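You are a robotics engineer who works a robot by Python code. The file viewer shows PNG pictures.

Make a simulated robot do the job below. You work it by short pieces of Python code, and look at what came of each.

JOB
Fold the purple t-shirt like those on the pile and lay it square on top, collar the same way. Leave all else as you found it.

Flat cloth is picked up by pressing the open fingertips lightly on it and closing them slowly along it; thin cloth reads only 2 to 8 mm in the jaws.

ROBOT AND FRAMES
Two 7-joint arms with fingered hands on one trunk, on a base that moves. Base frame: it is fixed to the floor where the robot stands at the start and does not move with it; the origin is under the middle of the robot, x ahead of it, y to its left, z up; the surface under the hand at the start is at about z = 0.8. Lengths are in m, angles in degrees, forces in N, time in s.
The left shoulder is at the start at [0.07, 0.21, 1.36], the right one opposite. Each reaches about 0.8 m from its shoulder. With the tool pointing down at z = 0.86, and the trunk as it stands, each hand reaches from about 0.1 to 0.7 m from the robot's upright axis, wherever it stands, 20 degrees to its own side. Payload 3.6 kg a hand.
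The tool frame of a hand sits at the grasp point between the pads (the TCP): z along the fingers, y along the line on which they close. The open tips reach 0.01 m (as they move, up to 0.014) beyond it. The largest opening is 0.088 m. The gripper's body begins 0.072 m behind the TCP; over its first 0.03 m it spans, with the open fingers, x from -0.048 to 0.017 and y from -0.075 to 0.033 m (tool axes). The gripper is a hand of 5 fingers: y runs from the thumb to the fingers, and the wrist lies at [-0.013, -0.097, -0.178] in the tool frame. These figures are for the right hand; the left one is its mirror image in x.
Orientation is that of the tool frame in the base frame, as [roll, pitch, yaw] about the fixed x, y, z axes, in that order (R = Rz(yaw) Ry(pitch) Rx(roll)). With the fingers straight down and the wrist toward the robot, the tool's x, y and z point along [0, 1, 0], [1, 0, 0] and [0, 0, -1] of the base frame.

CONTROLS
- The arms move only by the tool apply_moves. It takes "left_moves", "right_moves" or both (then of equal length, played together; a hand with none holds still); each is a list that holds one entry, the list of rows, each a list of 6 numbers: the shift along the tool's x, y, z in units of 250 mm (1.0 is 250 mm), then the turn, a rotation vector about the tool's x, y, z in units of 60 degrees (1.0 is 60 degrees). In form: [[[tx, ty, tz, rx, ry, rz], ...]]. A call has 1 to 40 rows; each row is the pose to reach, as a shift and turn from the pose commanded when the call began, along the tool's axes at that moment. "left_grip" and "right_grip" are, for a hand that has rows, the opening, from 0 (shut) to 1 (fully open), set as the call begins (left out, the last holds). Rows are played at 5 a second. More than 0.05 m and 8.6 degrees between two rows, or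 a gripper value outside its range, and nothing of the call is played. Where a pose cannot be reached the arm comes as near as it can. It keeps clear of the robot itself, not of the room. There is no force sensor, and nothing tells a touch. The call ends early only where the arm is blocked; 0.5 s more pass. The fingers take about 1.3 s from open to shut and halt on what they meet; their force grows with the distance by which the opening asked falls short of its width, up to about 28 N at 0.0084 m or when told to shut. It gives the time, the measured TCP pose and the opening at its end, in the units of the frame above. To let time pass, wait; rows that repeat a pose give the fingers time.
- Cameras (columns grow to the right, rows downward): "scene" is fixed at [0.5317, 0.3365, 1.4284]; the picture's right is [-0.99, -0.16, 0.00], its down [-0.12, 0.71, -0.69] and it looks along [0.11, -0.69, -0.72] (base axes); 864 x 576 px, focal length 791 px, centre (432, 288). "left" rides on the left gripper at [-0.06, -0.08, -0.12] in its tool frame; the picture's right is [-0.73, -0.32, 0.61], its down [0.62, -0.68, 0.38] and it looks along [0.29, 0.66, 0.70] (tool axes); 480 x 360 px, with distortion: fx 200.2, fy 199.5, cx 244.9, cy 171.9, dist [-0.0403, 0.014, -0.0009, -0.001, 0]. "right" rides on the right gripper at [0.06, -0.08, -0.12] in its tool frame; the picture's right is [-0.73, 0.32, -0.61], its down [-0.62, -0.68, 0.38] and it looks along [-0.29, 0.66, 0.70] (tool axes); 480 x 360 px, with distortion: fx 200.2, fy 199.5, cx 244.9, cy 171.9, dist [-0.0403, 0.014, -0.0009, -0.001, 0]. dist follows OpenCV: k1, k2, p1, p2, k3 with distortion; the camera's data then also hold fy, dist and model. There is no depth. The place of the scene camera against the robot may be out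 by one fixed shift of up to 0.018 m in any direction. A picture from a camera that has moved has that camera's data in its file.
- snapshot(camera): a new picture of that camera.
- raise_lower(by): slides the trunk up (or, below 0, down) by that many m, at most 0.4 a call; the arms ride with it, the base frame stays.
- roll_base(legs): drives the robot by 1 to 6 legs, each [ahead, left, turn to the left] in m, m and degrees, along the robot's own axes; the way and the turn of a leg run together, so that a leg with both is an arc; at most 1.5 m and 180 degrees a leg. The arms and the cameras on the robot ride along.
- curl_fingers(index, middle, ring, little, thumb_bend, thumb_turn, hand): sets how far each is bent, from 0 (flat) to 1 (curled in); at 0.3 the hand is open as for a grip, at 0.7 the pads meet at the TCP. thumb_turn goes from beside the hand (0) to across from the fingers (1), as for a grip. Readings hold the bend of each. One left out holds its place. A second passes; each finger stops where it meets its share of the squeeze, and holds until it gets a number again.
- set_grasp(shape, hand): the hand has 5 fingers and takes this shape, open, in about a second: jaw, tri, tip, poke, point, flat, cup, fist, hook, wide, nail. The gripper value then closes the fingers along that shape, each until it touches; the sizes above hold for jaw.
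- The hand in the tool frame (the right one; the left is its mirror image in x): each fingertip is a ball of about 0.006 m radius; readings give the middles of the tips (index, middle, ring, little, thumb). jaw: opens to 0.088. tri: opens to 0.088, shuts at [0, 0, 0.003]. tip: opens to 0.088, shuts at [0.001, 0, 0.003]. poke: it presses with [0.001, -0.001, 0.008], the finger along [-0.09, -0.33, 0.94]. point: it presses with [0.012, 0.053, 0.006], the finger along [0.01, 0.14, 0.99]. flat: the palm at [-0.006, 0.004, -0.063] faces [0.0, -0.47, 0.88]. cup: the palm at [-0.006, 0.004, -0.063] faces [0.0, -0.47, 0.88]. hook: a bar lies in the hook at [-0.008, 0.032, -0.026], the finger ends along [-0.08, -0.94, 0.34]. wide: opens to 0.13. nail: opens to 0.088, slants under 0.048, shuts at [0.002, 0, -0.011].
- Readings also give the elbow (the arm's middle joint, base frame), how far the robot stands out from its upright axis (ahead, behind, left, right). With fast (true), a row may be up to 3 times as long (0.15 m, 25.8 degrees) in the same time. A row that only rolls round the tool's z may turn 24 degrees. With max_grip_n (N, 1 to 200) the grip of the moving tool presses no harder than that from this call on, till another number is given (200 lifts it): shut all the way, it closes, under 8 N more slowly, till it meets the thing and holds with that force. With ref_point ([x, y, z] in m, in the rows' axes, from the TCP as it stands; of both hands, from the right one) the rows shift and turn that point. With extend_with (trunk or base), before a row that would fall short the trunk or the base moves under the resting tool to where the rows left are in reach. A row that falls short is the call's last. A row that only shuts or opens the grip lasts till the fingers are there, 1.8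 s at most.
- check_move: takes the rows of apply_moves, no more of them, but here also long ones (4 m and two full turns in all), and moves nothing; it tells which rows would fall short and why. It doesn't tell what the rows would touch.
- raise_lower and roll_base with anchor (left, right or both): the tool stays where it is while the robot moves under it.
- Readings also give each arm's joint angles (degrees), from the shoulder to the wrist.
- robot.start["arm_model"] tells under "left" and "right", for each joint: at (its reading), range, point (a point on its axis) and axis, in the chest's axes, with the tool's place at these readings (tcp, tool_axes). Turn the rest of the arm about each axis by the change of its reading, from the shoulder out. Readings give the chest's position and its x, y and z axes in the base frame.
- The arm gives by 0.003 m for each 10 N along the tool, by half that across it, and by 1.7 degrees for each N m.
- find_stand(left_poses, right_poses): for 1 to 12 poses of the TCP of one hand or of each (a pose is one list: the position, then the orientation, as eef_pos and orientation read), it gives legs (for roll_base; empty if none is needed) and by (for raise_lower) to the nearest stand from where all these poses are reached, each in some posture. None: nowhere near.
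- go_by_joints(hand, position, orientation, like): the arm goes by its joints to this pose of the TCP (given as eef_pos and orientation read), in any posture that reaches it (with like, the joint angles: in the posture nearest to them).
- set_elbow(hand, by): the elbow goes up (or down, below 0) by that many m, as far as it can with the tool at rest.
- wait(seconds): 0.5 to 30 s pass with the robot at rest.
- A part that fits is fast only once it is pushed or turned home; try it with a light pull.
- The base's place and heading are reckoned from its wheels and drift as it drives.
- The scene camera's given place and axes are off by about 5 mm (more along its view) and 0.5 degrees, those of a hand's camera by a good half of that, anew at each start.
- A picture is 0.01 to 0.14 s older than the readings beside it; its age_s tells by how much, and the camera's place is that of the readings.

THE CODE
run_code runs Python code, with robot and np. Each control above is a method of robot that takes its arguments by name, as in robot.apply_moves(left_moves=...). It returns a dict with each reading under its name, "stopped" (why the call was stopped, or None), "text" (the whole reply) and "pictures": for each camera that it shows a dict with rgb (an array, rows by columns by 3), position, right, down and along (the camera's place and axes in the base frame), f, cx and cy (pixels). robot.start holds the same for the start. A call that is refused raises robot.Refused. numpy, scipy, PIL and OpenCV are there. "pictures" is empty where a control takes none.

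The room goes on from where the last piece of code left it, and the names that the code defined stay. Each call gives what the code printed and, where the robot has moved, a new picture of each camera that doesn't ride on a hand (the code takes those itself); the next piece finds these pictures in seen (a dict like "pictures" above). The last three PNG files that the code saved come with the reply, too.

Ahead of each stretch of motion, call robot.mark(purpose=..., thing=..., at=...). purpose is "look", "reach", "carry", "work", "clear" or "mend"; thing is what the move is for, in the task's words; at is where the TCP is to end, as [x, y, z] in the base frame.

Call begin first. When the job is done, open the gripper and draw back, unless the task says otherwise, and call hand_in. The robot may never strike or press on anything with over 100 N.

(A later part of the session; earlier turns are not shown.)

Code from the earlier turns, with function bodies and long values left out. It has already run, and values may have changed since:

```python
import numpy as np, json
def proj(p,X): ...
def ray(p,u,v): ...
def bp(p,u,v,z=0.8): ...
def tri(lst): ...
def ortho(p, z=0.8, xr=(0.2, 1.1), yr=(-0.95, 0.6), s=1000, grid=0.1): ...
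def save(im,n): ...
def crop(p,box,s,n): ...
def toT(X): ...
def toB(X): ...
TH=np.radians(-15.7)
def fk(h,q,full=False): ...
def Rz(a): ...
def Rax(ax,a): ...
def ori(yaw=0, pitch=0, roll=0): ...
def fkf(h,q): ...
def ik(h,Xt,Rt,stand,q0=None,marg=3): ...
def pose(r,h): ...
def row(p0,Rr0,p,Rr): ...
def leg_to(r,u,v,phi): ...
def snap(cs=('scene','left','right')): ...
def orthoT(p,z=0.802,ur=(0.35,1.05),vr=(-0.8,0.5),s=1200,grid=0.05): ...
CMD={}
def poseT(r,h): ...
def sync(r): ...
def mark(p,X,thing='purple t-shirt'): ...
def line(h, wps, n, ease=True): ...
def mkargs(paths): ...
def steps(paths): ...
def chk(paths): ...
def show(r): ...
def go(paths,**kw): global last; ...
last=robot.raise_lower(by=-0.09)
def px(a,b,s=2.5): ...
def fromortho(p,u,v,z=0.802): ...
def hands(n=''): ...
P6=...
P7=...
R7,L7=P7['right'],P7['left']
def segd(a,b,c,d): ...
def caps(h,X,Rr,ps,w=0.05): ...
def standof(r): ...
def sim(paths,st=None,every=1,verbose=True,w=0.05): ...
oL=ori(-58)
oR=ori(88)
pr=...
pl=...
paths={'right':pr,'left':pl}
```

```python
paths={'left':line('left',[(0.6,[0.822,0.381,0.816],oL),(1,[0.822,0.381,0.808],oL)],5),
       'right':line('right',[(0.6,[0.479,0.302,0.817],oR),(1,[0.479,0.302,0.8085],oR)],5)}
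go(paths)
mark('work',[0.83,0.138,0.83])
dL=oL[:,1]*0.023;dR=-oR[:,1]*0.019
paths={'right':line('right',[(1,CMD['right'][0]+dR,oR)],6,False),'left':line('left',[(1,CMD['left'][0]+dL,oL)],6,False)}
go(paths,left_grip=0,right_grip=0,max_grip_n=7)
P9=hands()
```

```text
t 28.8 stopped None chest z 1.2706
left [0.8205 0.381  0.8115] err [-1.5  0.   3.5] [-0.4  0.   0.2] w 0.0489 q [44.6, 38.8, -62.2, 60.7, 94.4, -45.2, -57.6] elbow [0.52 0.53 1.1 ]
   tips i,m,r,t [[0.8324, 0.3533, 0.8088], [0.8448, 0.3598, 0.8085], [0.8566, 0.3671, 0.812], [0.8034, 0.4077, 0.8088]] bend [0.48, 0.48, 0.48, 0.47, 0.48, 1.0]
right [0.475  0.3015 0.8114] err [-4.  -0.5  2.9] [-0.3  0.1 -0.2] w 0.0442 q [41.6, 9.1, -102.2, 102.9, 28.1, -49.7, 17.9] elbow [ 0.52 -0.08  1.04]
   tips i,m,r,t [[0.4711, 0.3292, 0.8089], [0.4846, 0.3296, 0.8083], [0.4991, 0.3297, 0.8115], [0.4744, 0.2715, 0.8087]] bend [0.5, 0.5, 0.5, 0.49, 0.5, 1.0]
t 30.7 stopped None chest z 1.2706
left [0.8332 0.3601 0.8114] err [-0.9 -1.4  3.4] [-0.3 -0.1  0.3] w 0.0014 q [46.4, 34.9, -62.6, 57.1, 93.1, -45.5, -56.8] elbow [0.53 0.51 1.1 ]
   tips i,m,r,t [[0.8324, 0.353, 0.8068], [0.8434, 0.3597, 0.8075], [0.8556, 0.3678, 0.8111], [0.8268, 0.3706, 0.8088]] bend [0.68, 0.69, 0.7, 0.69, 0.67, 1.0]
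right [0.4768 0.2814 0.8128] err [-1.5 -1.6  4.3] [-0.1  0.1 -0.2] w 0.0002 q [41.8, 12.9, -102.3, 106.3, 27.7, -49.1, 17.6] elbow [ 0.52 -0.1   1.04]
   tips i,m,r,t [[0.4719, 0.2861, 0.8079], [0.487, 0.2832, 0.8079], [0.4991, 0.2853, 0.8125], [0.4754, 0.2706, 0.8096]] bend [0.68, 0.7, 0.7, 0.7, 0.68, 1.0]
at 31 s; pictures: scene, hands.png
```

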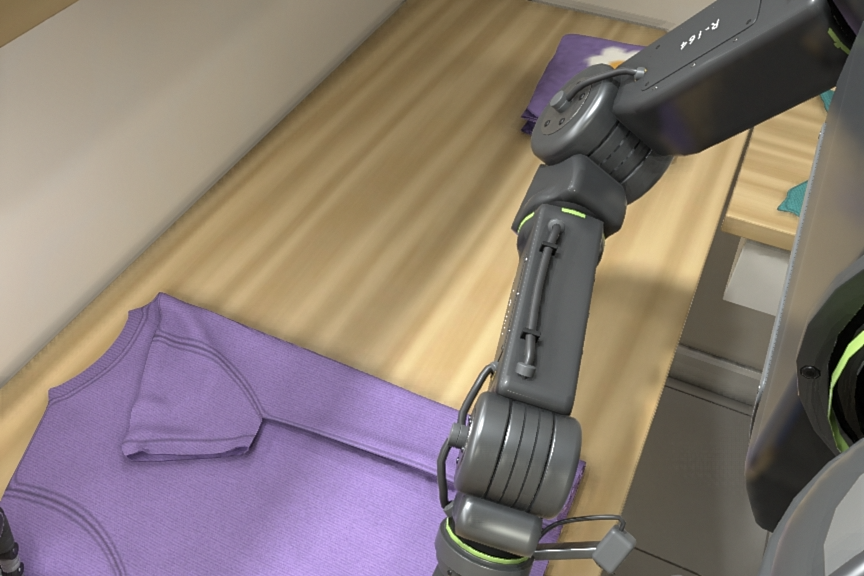

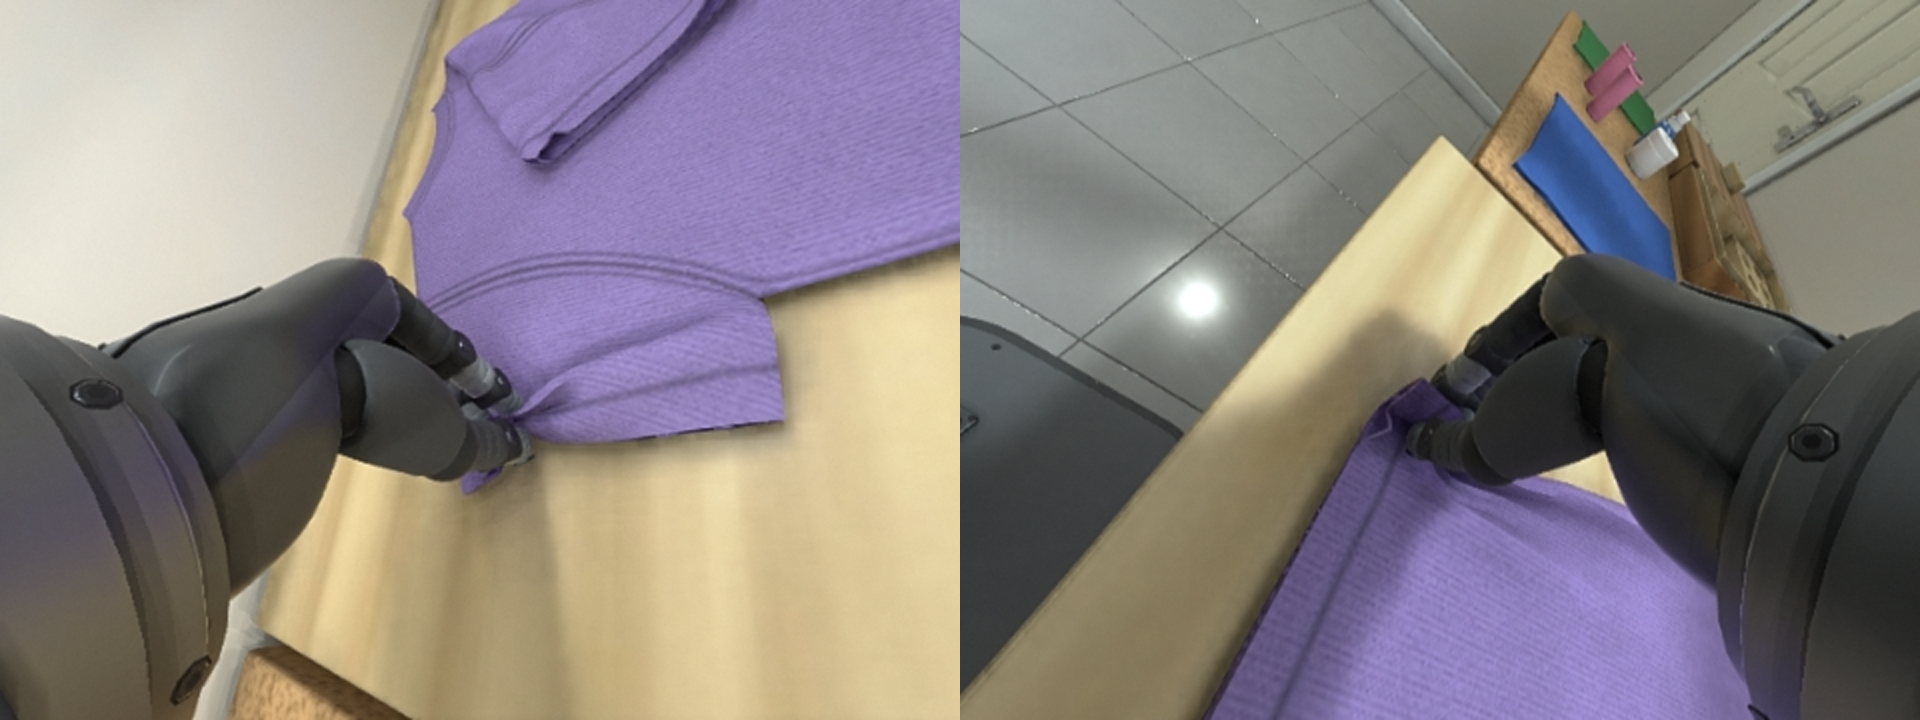

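```python
pl=line('left',[(0.18,[0.834,0.335,0.855],ori(-62)),(0.5,[0.834,0.247,0.900],ori(-72,-5)),(0.75,[0.834,0.190,0.875],ori(-78,-10)),(1,[0.834,0.143,0.833],ori(-86,-15))],15)
pr=line('right',[(0.18,[0.478,0.275,0.826],ori(88,3)),(0.5,[0.478,0.252,0.841],ori(88,12)),(0.75,[0.477,0.235,0.837],ori(88,24)),(1,[0.476,0.222,0.824],ori(88,35))],15)
paths={'right':pr,'left':pl}
sim(paths,every=2,w=0)
if chk(paths):
    go(paths,left_grip=0,right_grip=0,max_grip_n=14);P10=hands()
    save(orthoT(P10['scene'],0.808,(0.40,1.0),(-0.1,0.35),1800,0.02),'o_scene.png')
```

```text
clearance 216 220 226 231 232 223 214 205
right max step 0.0075 4.0
left max step 0.0274 2.9
every row is in reach
t 35.6 stopped None chest z 1.2697
left [0.8363 0.143  0.8346] err [2.3 0.  1.6] [-0.2 -0.1  0.3] w 0.0001 q [61.3, -2.0, -74.3, 30.1, 81.5, -61.0, -61.2] elbow [0.6  0.32 1.13]
   tips i,m,r,t [[0.8291, 0.1423, 0.8315], [0.8444, 0.1419, 0.8304], [0.8595, 0.1474, 0.8337], [0.8346, 0.1541, 0.8332]] bend [0.7, 0.71, 0.72, 0.72, 0.7, 1.0]
right [0.4739 0.2208 0.8231] err [-2.1 -1.2 -0.9] [ 0.2 -0.   0. ] w 0.0002 q [30.8, 36.9, -99.0, 107.4, 16.1, 3.0, 10.7] elbow [ 0.45 -0.22  1.04]
   tips i,m,r,t [[0.47, 0.2258, 0.8215], [0.4798, 0.2252, 0.82], [0.4963, 0.2192, 0.822], [0.4729, 0.2148, 0.815]] bend [0.7, 0.7, 0.72, 0.72, 0.68, 1.0]
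at 36 s; pictures: scene, hands.png, o_scene.png
```

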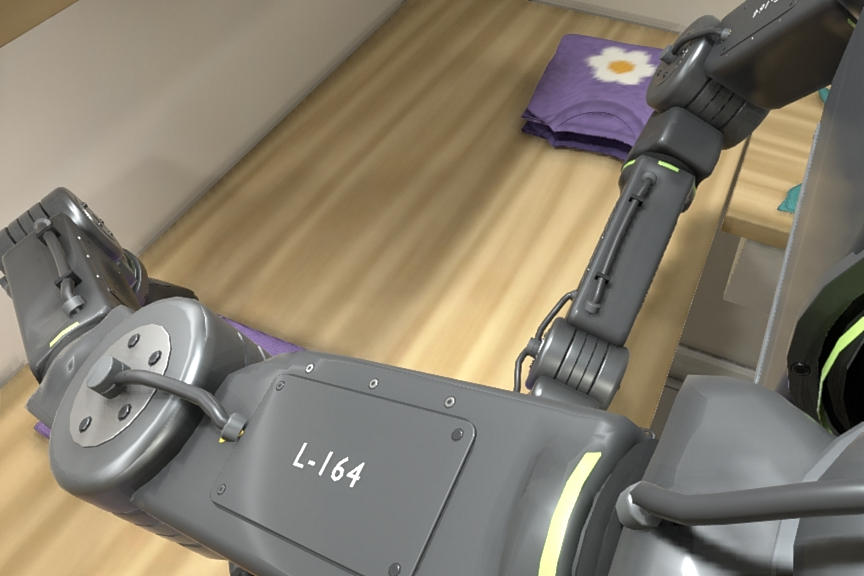

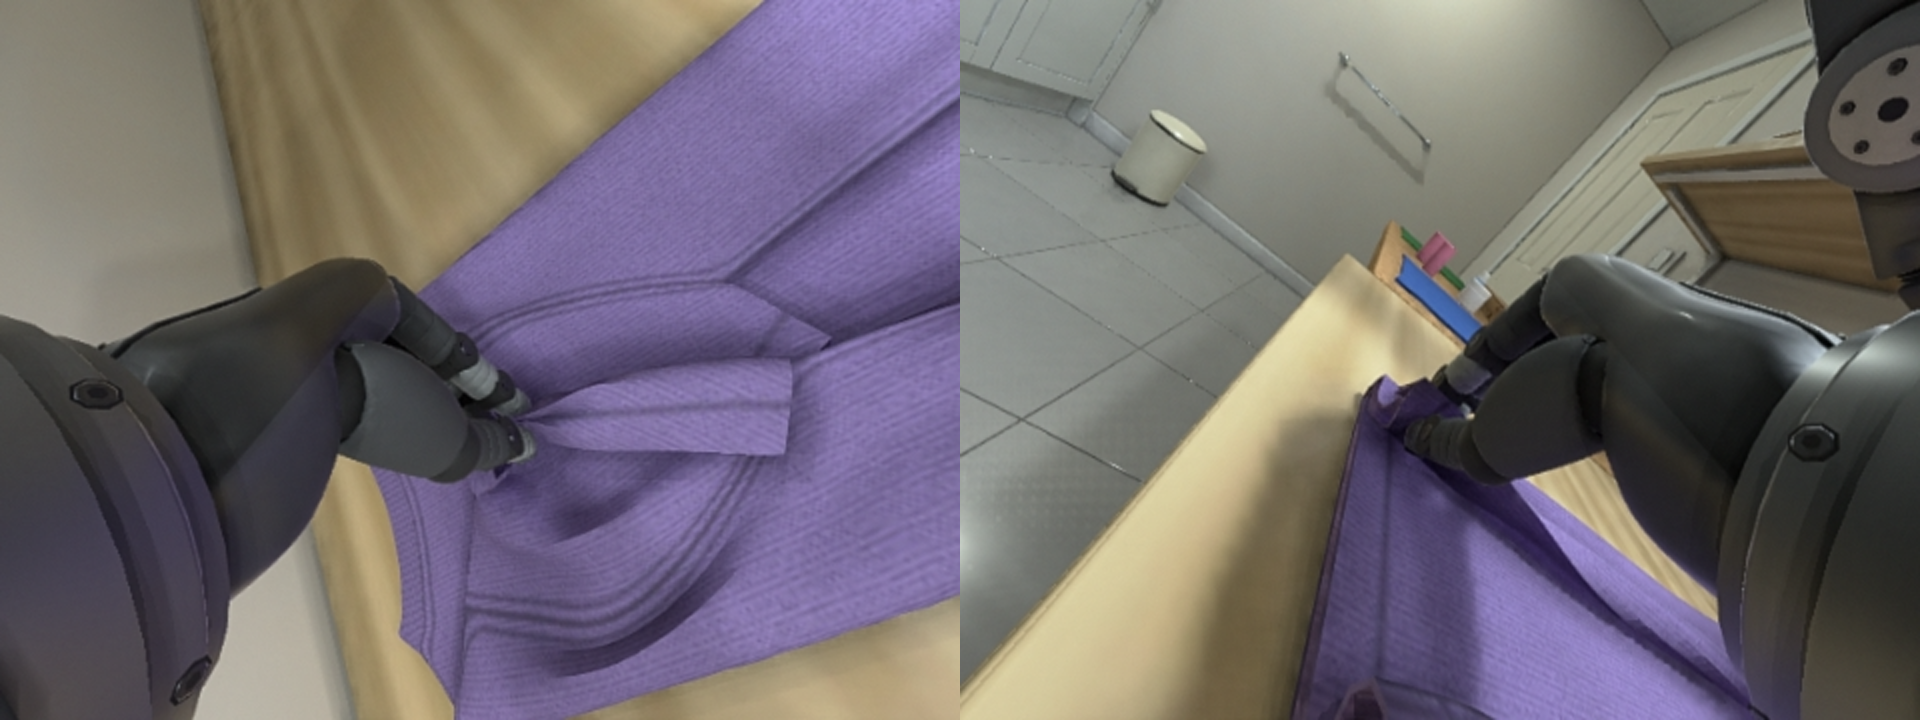

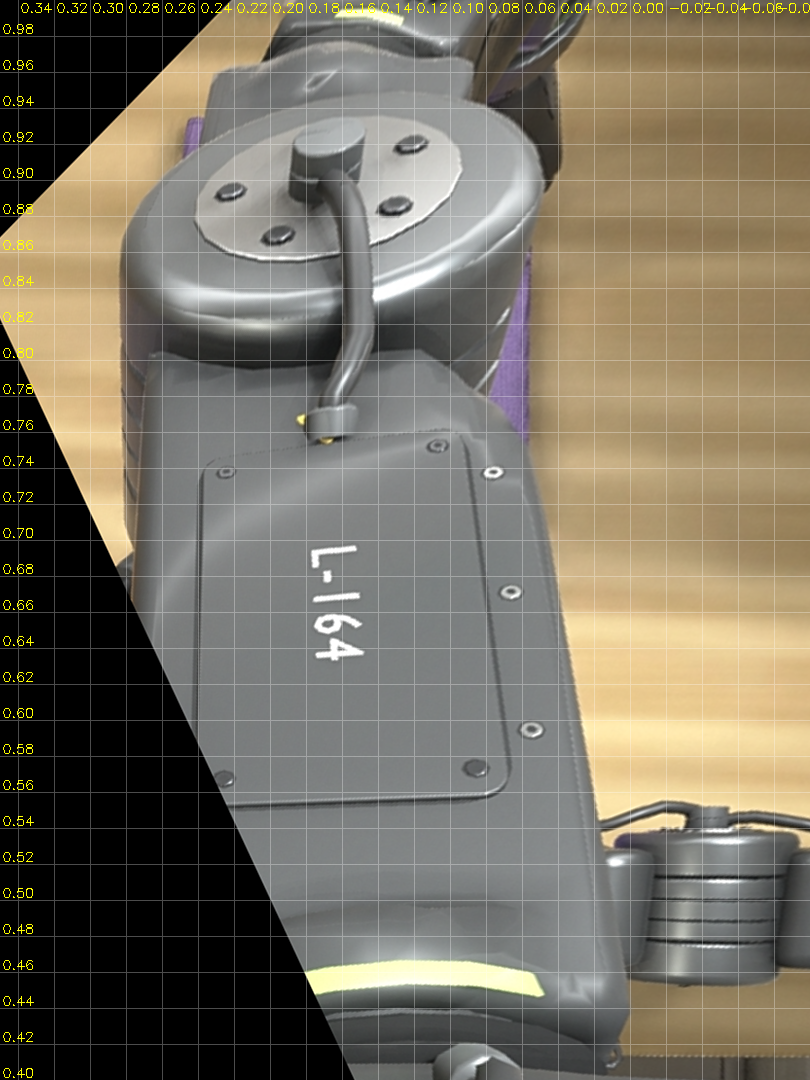

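```python
save(orthoT(P10['left'],0.807,(0.55,1.0),(0.0,0.3),2500,0.02),'o_left.png')
crop(P10['right'],(160,160,420,360),5,'c1.png')
L10,R10=P10['left'],P10['right']
print('left fold',[toT(bp(L10,a/2,b/2,0.807)).round(3) for a,b in [(958,594),(750,655),(560,712)]],'right fold',[toT(bp(L10,a/2,b/2,0.807)).round(3) for a,b in [(765,2),(600,140),(440,275)]])
print('hem',[toT(bp(R10,(a-960)/2,b/2,z)).round(3) for a,b,z in [(1361,405,0.805),(1365,392,0.81),(1720,625,0.812),(1530,485,0.815)]])
```

```text
left fold [array([0.749, 0.244, 0.807]), array([0.805, 0.243, 0.807]), array([0.878, 0.242, 0.807])] right fold [array([0.659, 0.049, 0.807]), array([0.739, 0.047, 0.807]), array([0.843, 0.047, 0.807])]
hem [array([0.451, 0.227, 0.805]), array([0.449, 0.228, 0.81 ]), array([0.757, 0.25 , 0.812]), array([0.545, 0.241, 0.815])]
at 36 s; pictures: o_left.png, c1.png
```

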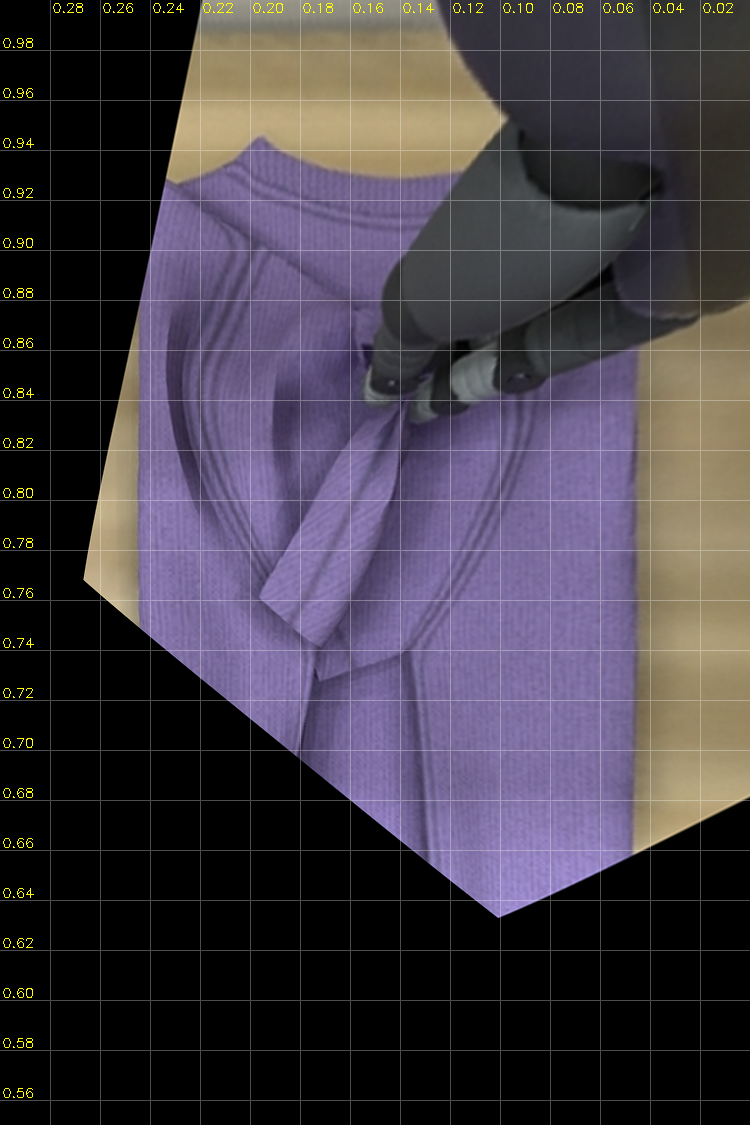

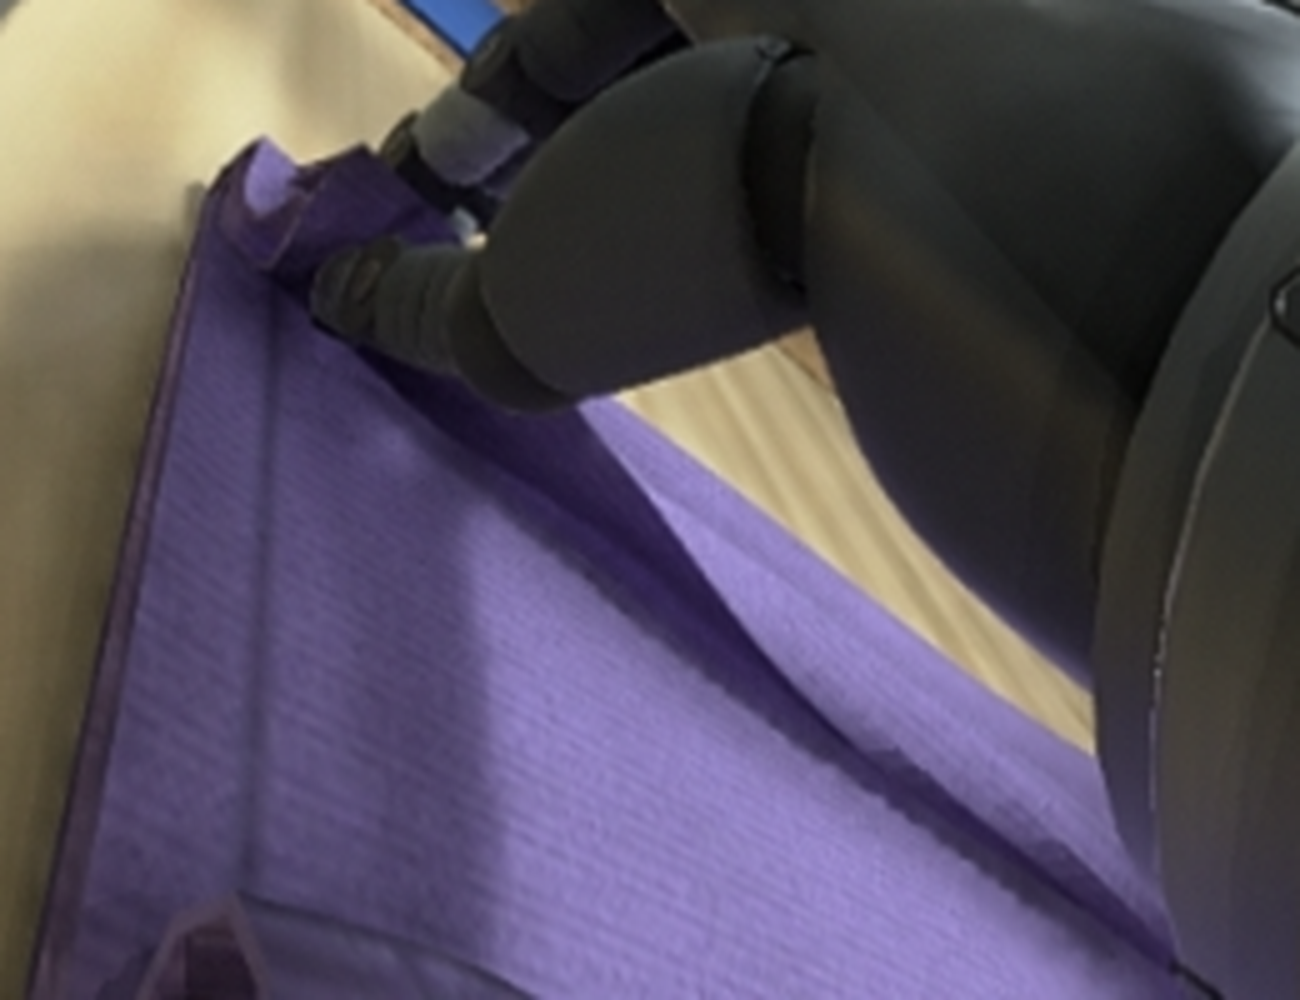

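```python
mark('clear',[0.818,0.048,0.83])
pl=line('left',[(0.15,[0.834,0.140,0.833],ori(-86,-14)),(0.45,[0.831,0.118,0.829],ori(-84,-8)),(1,[0.818,0.048,0.829],ori(-78,5))],10,False)
pr=line('right',[(0.15,[0.476,0.220,0.830],ori(88,30)),(0.45,[0.477,0.201,0.826],ori(88,12)),(1,[0.481,0.145,0.828],ori(88,-10))],10,False)
paths={'right':pr,'left':pl}
sim(paths,every=3,w=0.035)
if chk(paths):
    go(paths,left_grip=0.035/0.088,right_grip=0.032/0.088);P11=hands()
    save(orthoT(P11['left'],0.81,(0.55,1.0),(0.0,0.3),2500,0.02),'o_left.png')
    save(orthoT(P11['right'],0.808,(0.4,0.85),(0.0,0.3),2500,0.02),'o_right.png')
```

```text
clearance 199 190 174 147
right max step 0.0123 6.0
left max step 0.0159 2.6
every row is in reach
t 38.3 stopped None chest z 1.2697
left [0.8171 0.0497 0.8296] err [-0.9  1.7  0.6] [ 0.2 -0.2  0.2] w 0.034 q [56.2, -1.5, -77.0, 38.7, 93.9, -41.9, -57.1] elbow [0.58 0.33 1.11]
   tips i,m,r,t [[0.8174, 0.025, 0.8276], [0.8312, 0.029, 0.8283], [0.8444, 0.0309, 0.8314], [0.8118, 0.0721, 0.825]] bend [0.53, 0.54, 0.54, 0.54, 0.55, 1.0]
right [0.479  0.1434 0.8271] err [-2.  -1.6 -0.9] [ 0.2 -0.1  0.2] w 0.0312 q [49.9, 32.7, -107.7, 124.6, 31.6, -54.8, 16.3] elbow [ 0.53 -0.2   1.09]
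   tips i,m,r,t [[0.4749, 0.1649, 0.8197], [0.488, 0.1643, 0.8205], [0.5034, 0.1647, 0.8229], [0.478, 0.1201, 0.8278]] bend [0.55, 0.55, 0.55, 0.55, 0.55, 1.0]
at 38 s; pictures: scene, hands.png, o_left.png, o_right.png
```

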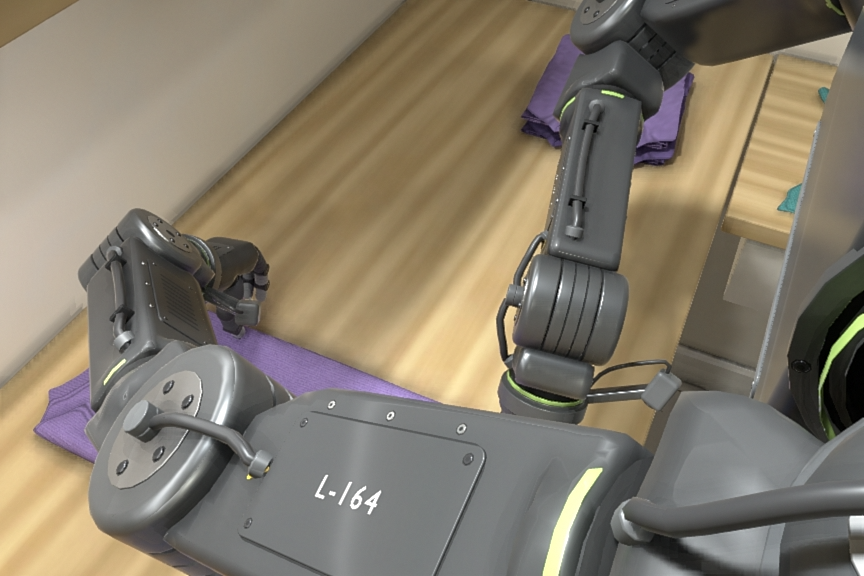

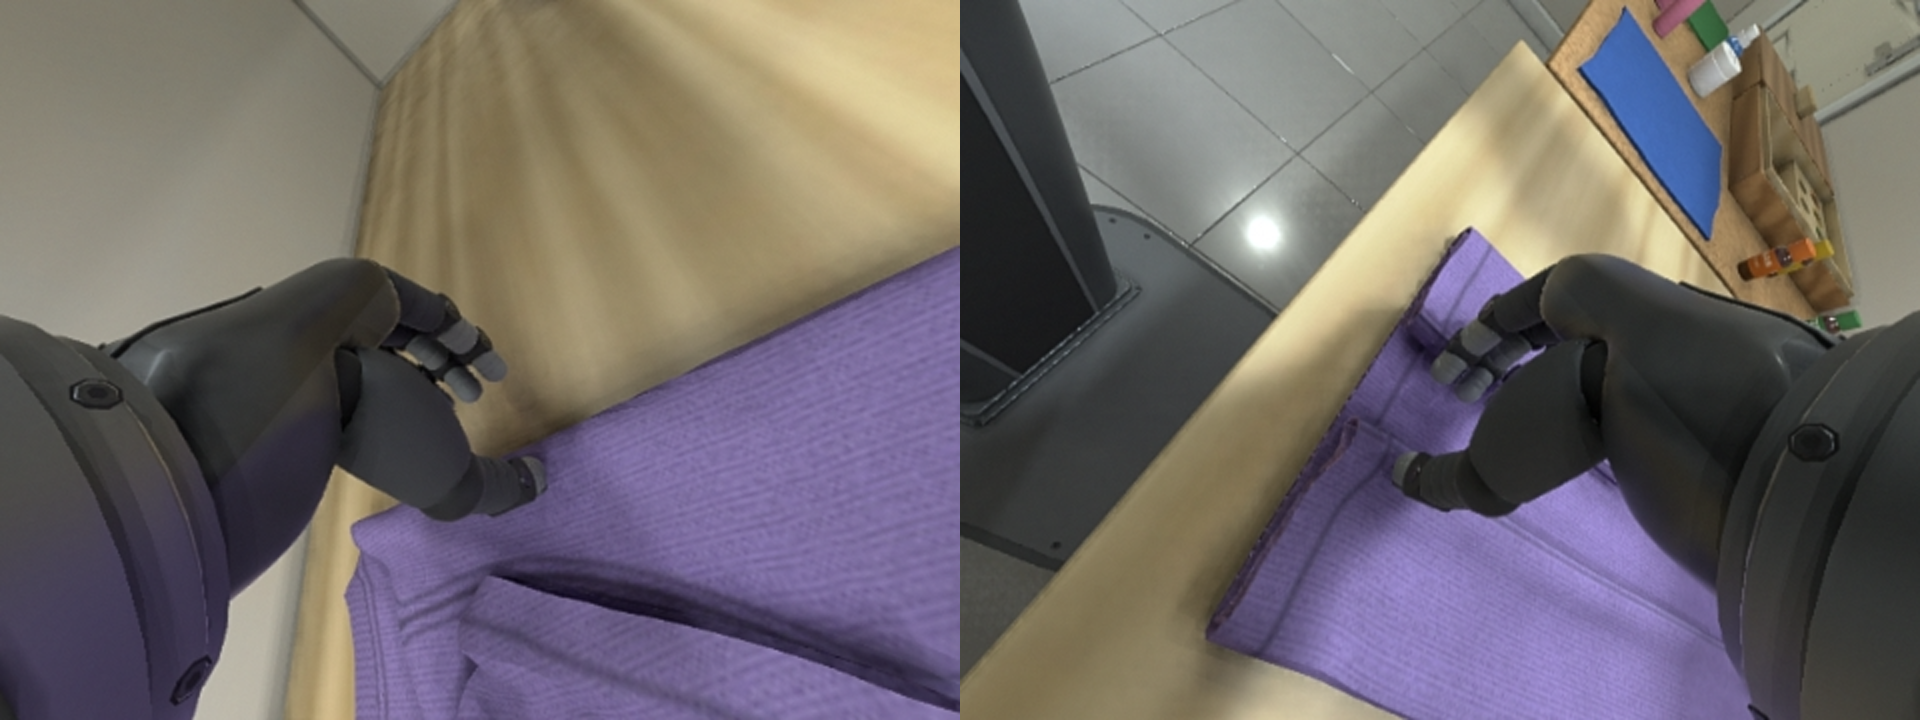

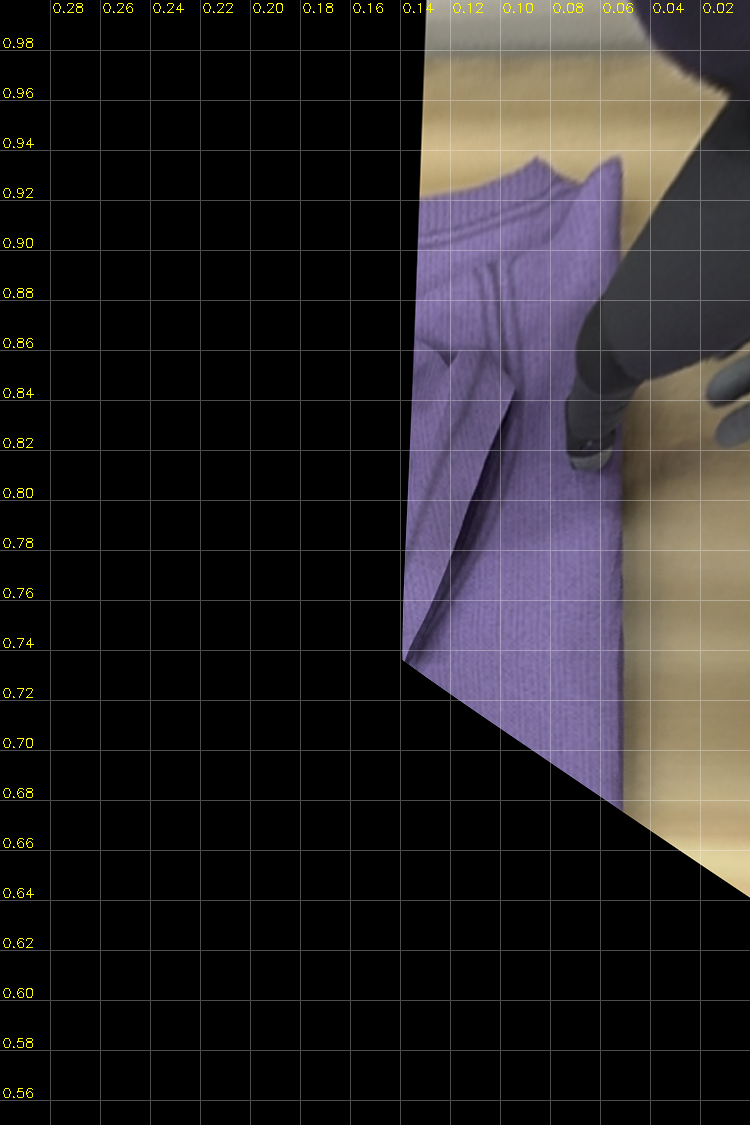

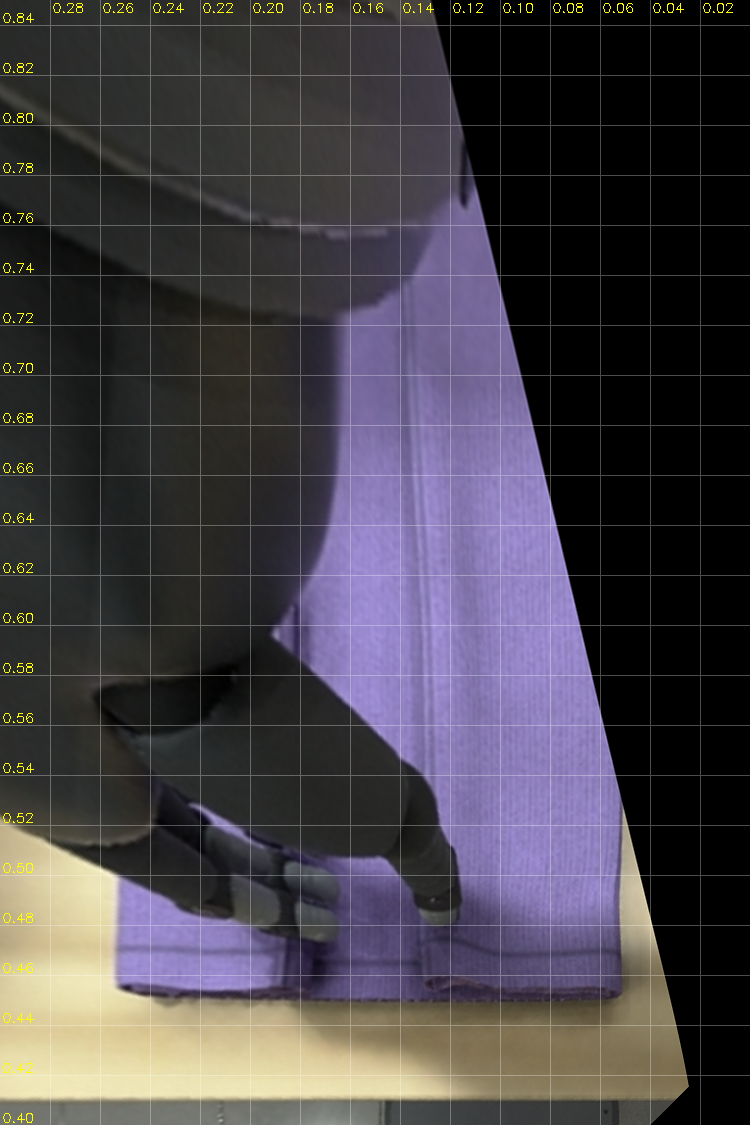

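```python
oR=ori(10,8,7);oL=ori(-10,8,-7)
pl=line('left',[(0.15,[0.81,0.065,0.86],ori(-72,5)),(0.6,[0.79,0.215,0.895],ori(-30,6,-4)),(1,[0.81,0.232,0.895],oL)],16)
pr=line('right',[(0.15,[0.49,0.125,0.865],ori(80,-5)),(0.6,[0.65,0.05,0.895],ori(36,5,4)),(1,[0.81,0.060,0.895],oR)],16)
paths={'right':pr,'left':pl}
sim(paths,w=0.045)
if chk(paths):
    mark('reach',[0.915,0.068,0.81])
    go(paths,left_grip=0.05/0.088,right_grip=0.05/0.088);P12=hands()
    save(orthoT(P12['left'],0.808,(0.66,1.02),(0.0,0.3),3000,0.02),'o_left.png')
    save(orthoT(P12['right'],0.808,(0.66,1.02),(0.0,0.3),3000,0.02),'o_right.png')
```

```text
clearance 166 169 162 146 124 108 107 117 125 124 126 120 103 88 76 67
right max step 0.0369 7.8
left max step 0.0342 7.2
every row is in reach
t 42.8 stopped None chest z 1.2701
left [0.8091 0.2349 0.895 ] err [-0.9  2.9  0. ] [ 0.1 -0.1 -0.1] w 0.0504 q [43.0, 35.9, -67.1, 99.1, 19.5, -54.3, 59.6] elbow [0.51 0.52 1.09]
   tips i,m,r,t [[0.8385, 0.224, 0.8965], [0.8414, 0.2376, 0.8952], [0.8442, 0.2521, 0.8973], [0.7784, 0.2403, 0.8875]] bend [0.47, 0.47, 0.47, 0.47, 0.47, 1.0]
right [0.809  0.0597 0.895 ] err [-1.  -0.3  0. ] [-0.2  0.1  0.1] w 0.0507 q [48.9, 37.9, -75.2, 99.0, 20.5, -51.9, 65.1] elbow [ 0.52 -0.23  1.1 ]
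   tips i,m,r,t [[0.8385, 0.0703, 0.8957], [0.8419, 0.0569, 0.8961], [0.8437, 0.0415, 0.8963], [0.7776, 0.0543, 0.8871]] bend [0.47, 0.47, 0.47, 0.47, 0.48, 1.0]
at 43 s; pictures: scene, hands.png, o_left.png, o_right.png
```

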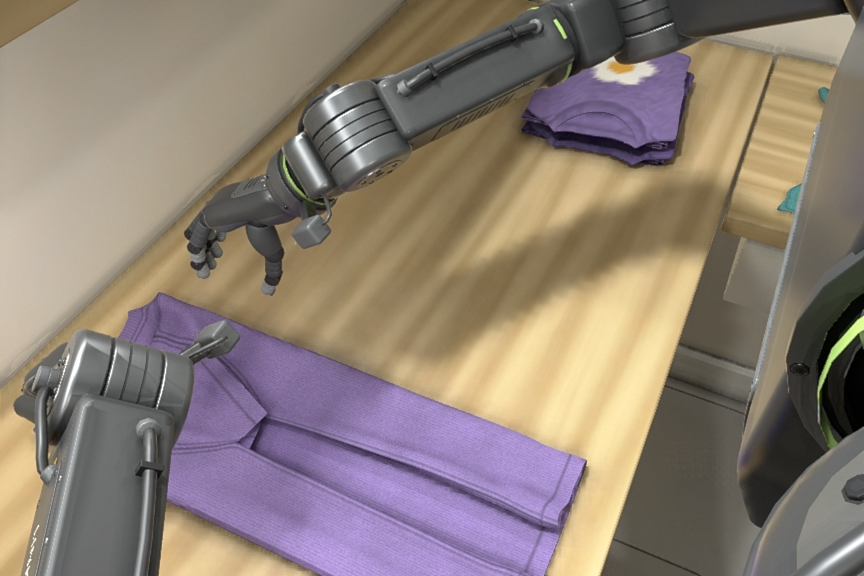

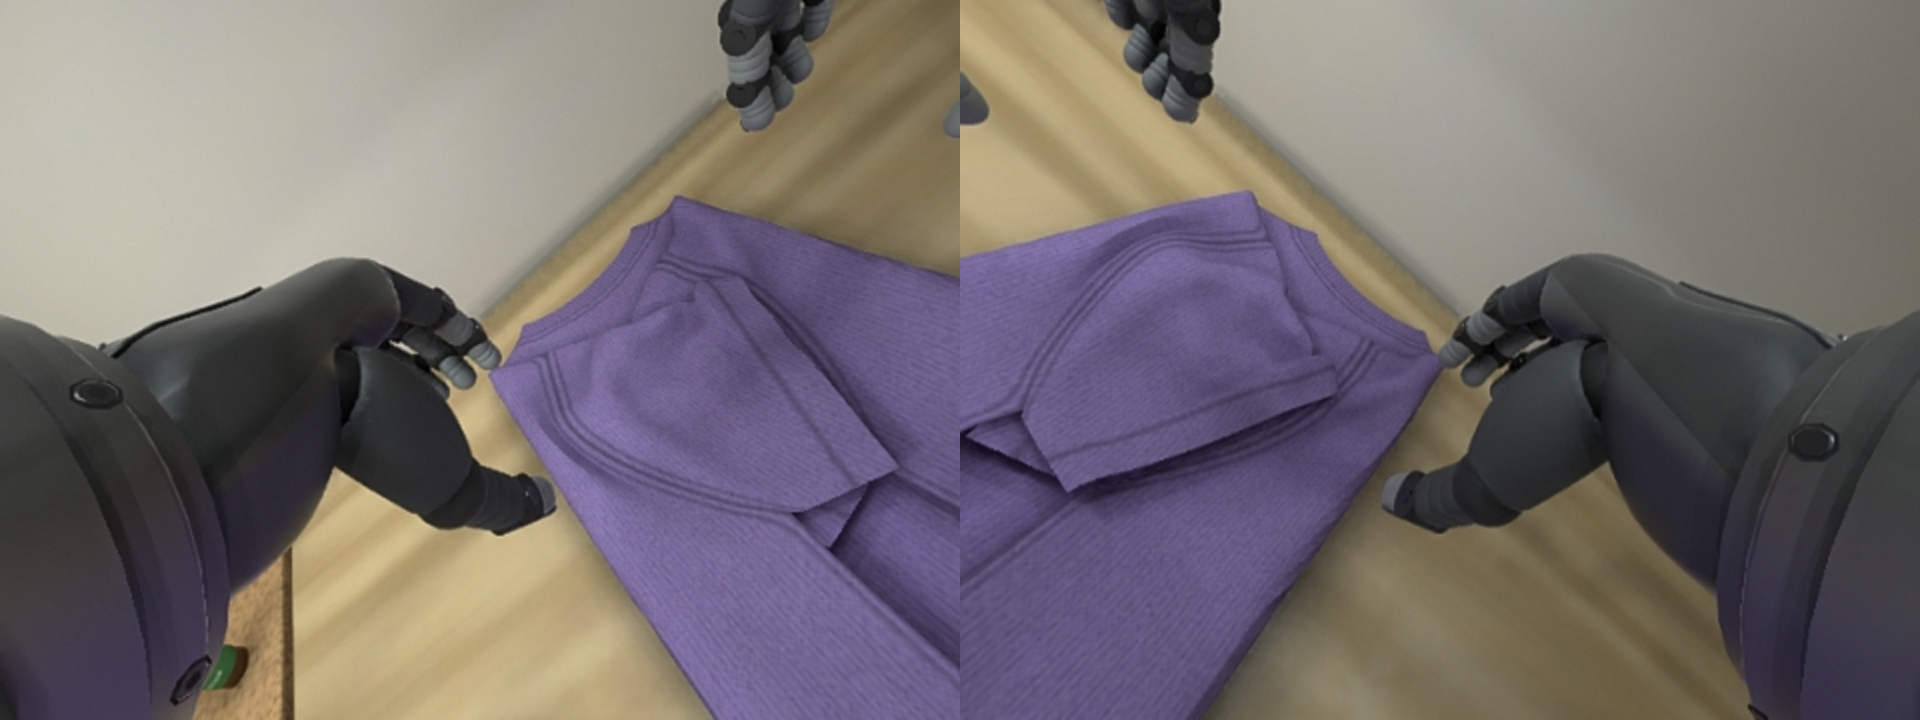

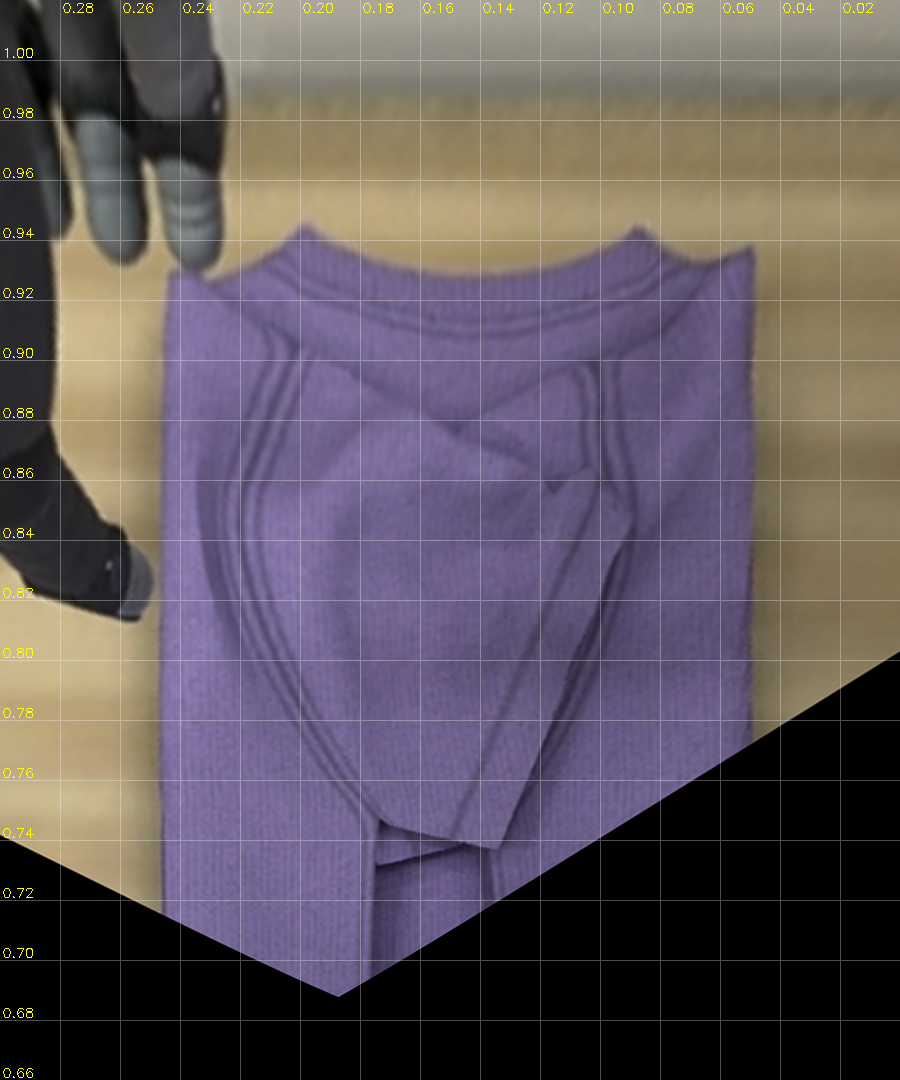

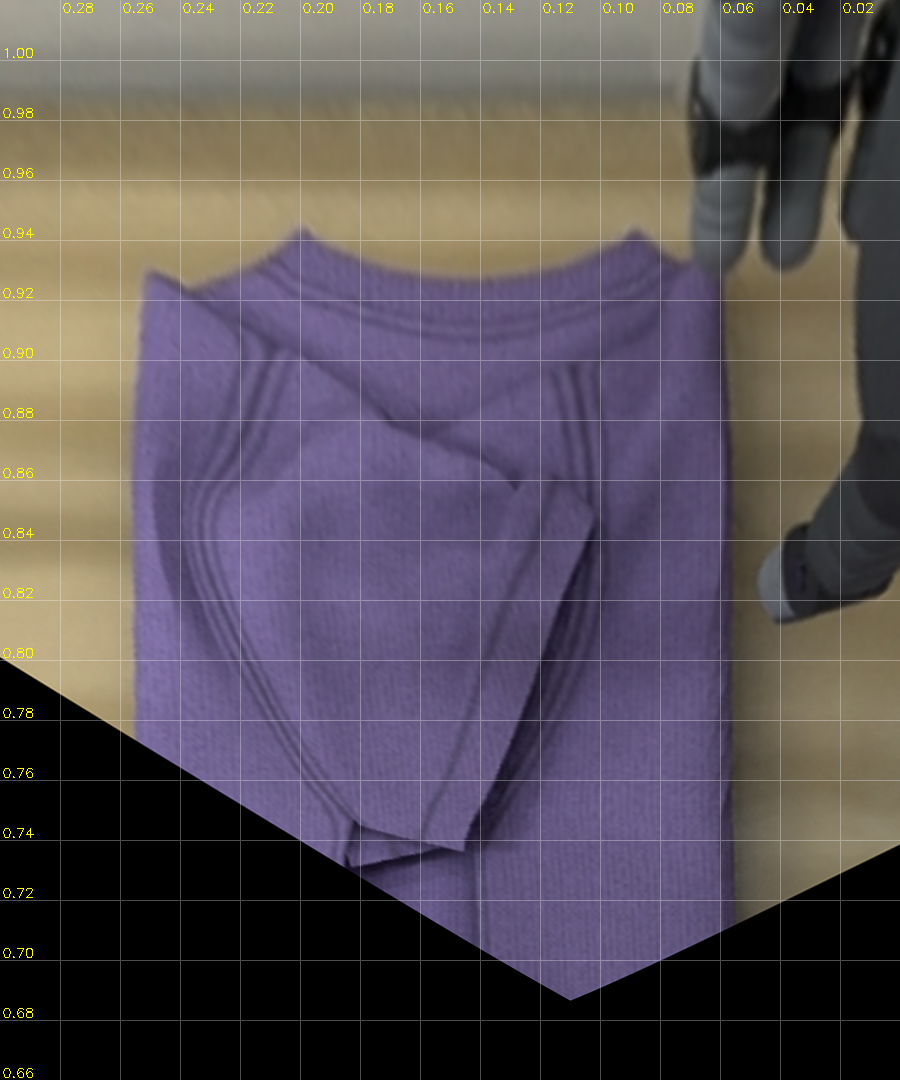

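```python
oR=ori(4,-2,6);oL=ori(-4,-2,-6)
pr=line('right',[(0.6,[0.905,0.072,0.855],ori(5,0,6)),(0.85,[0.916,0.073,0.822],oR),(1,[0.916,0.073,0.809],oR)],11)
pl=line('left',[(0.6,[0.901,0.226,0.855],ori(-5,0,-6)),(0.85,[0.912,0.225,0.822],oL),(1,[0.912,0.225,0.809],oL)],11)
paths={'right':pr,'left':pl}
sim(paths,w=0.045)
print(ik('right',*pr[-1],standof(last),last['right_joint angles'])[:2])
if chk(paths):
    go(paths,left_grip=0.046/0.088,right_grip=0.046/0.088);P13=hands()
```

```text
clearance 62 56 48 40 33 26 22 20 19 19 19
(array([ 54.89404389,   6.66830105, -70.71875659,  35.7122823 ,
        42.18108954, -36.71122471,  36.2751152 ]), np.float64(4.956047829108402e-05))
right max step 0.0191 1.8
left max step 0.0182 1.8
every row is in reach
t 45.5 stopped None chest z 1.2703
left [0.9121 0.2252 0.8108] err [0.1 0.2 1.8] [ 0.1 -0.2 -0.2] w 0.0462 q [53.3, 9.5, -68.3, 41.8, 38.0, -39.5, 39.0] elbow [0.58 0.38 1.1 ]
   tips i,m,r,t [[0.9402, 0.2177, 0.8063], [0.9404, 0.2311, 0.806], [0.943, 0.246, 0.8076], [0.8818, 0.2267, 0.8089]] bend [0.49, 0.5, 0.49, 0.49, 0.49, 1.0]
right [0.9138 0.0729 0.8118] err [-2.2 -0.1  2.8] [-0.1 -0.1 -0.2] w 0.0463 q [55.7, 9.4, -74.9, 40.6, 42.2, -37.5, 41.3] elbow [ 0.58 -0.08  1.1 ]
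   tips i,m,r,t [[0.9425, 0.0809, 0.8072], [0.9439, 0.0657, 0.807], [0.9455, 0.0514, 0.8086], [0.8845, 0.0709, 0.8109]] bend [0.49, 0.5, 0.49, 0.49, 0.5, 1.0]
at 46 s; pictures: scene, hands.png
```

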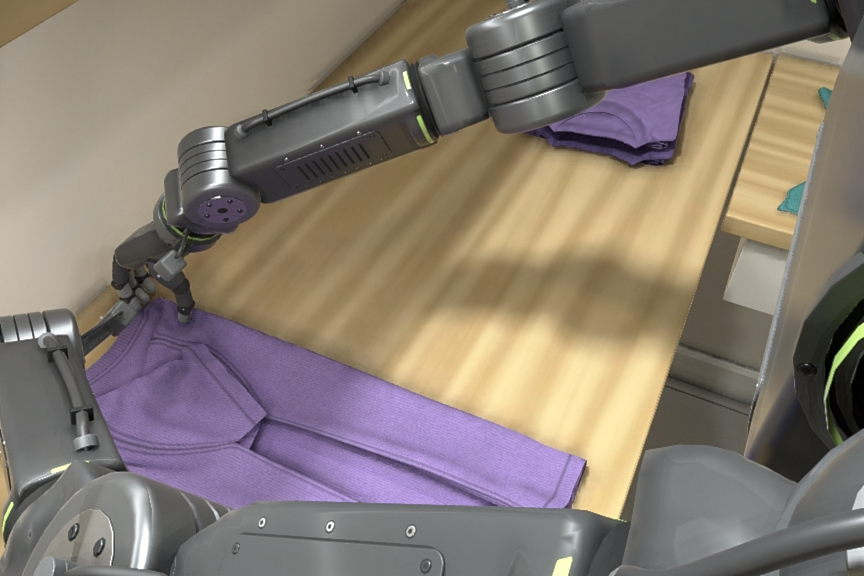

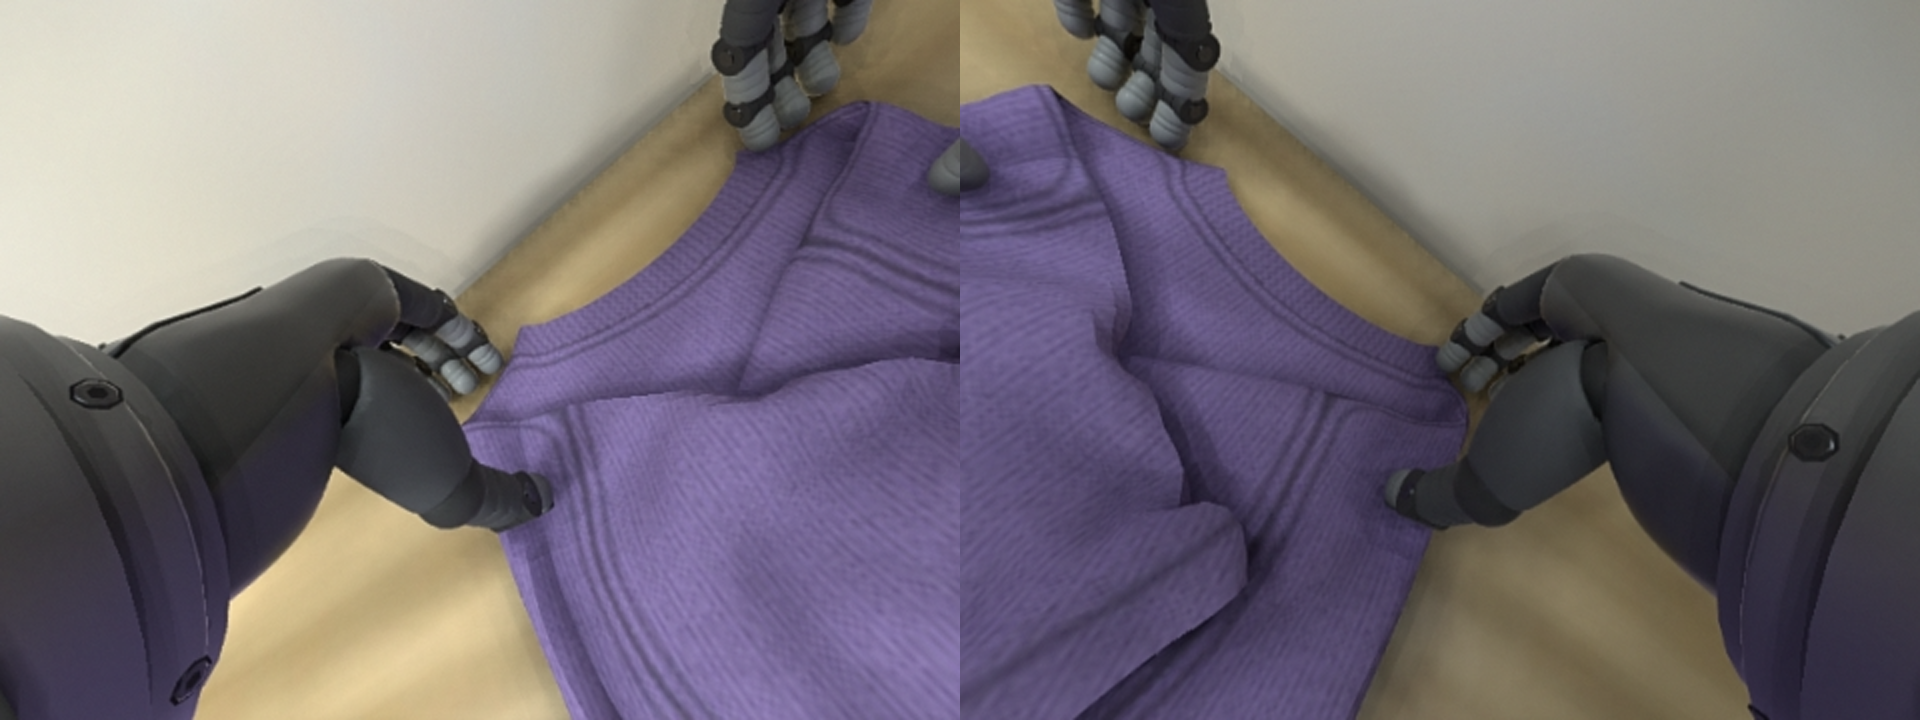

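```python
mark('work',[0.504,0.073,0.835])
paths={'right':line('right',[(1,CMD['right'][0]+[-0.019,-0.001,0],oR)],6,False),'left':line('left',[(1,CMD['left'][0]+[-0.019,0.001,0],oL)],6,False)}
go(paths,left_grip=0,right_grip=0,max_grip_n=7)
P14=hands()
```

```text
t 47.4 stopped None chest z 1.2703
left [0.8941 0.2266 0.8134] err [1.1 0.6 4.4] [-0.  -0.2 -0.2] w 0.0008 q [50.6, 14.2, -68.4, 52.5, 33.4, -43.2, 45.1] elbow [0.57 0.41 1.08]
   tips i,m,r,t [[0.8971, 0.2204, 0.8098], [0.9003, 0.2349, 0.8085], [0.8991, 0.2488, 0.8106], [0.8816, 0.227, 0.8108]] bend [0.68, 0.69, 0.71, 0.71, 0.67, 1.0]
right [0.8937 0.072  0.8127] err [-3.3  0.   3.7] [ 0.  -0.  -0.2] w 0.0018 q [54.8, 14.5, -77.7, 51.2, 38.5, -40.5, 49.2] elbow [ 0.57 -0.11  1.1 ]
   tips i,m,r,t [[0.8976, 0.0778, 0.8092], [0.9019, 0.0634, 0.8071], [0.8986, 0.049, 0.8109], [0.8794, 0.0719, 0.8098]] bend [0.67, 0.68, 0.71, 0.71, 0.66, 1.0]
at 49 s; pictures: scene, hands.png
```

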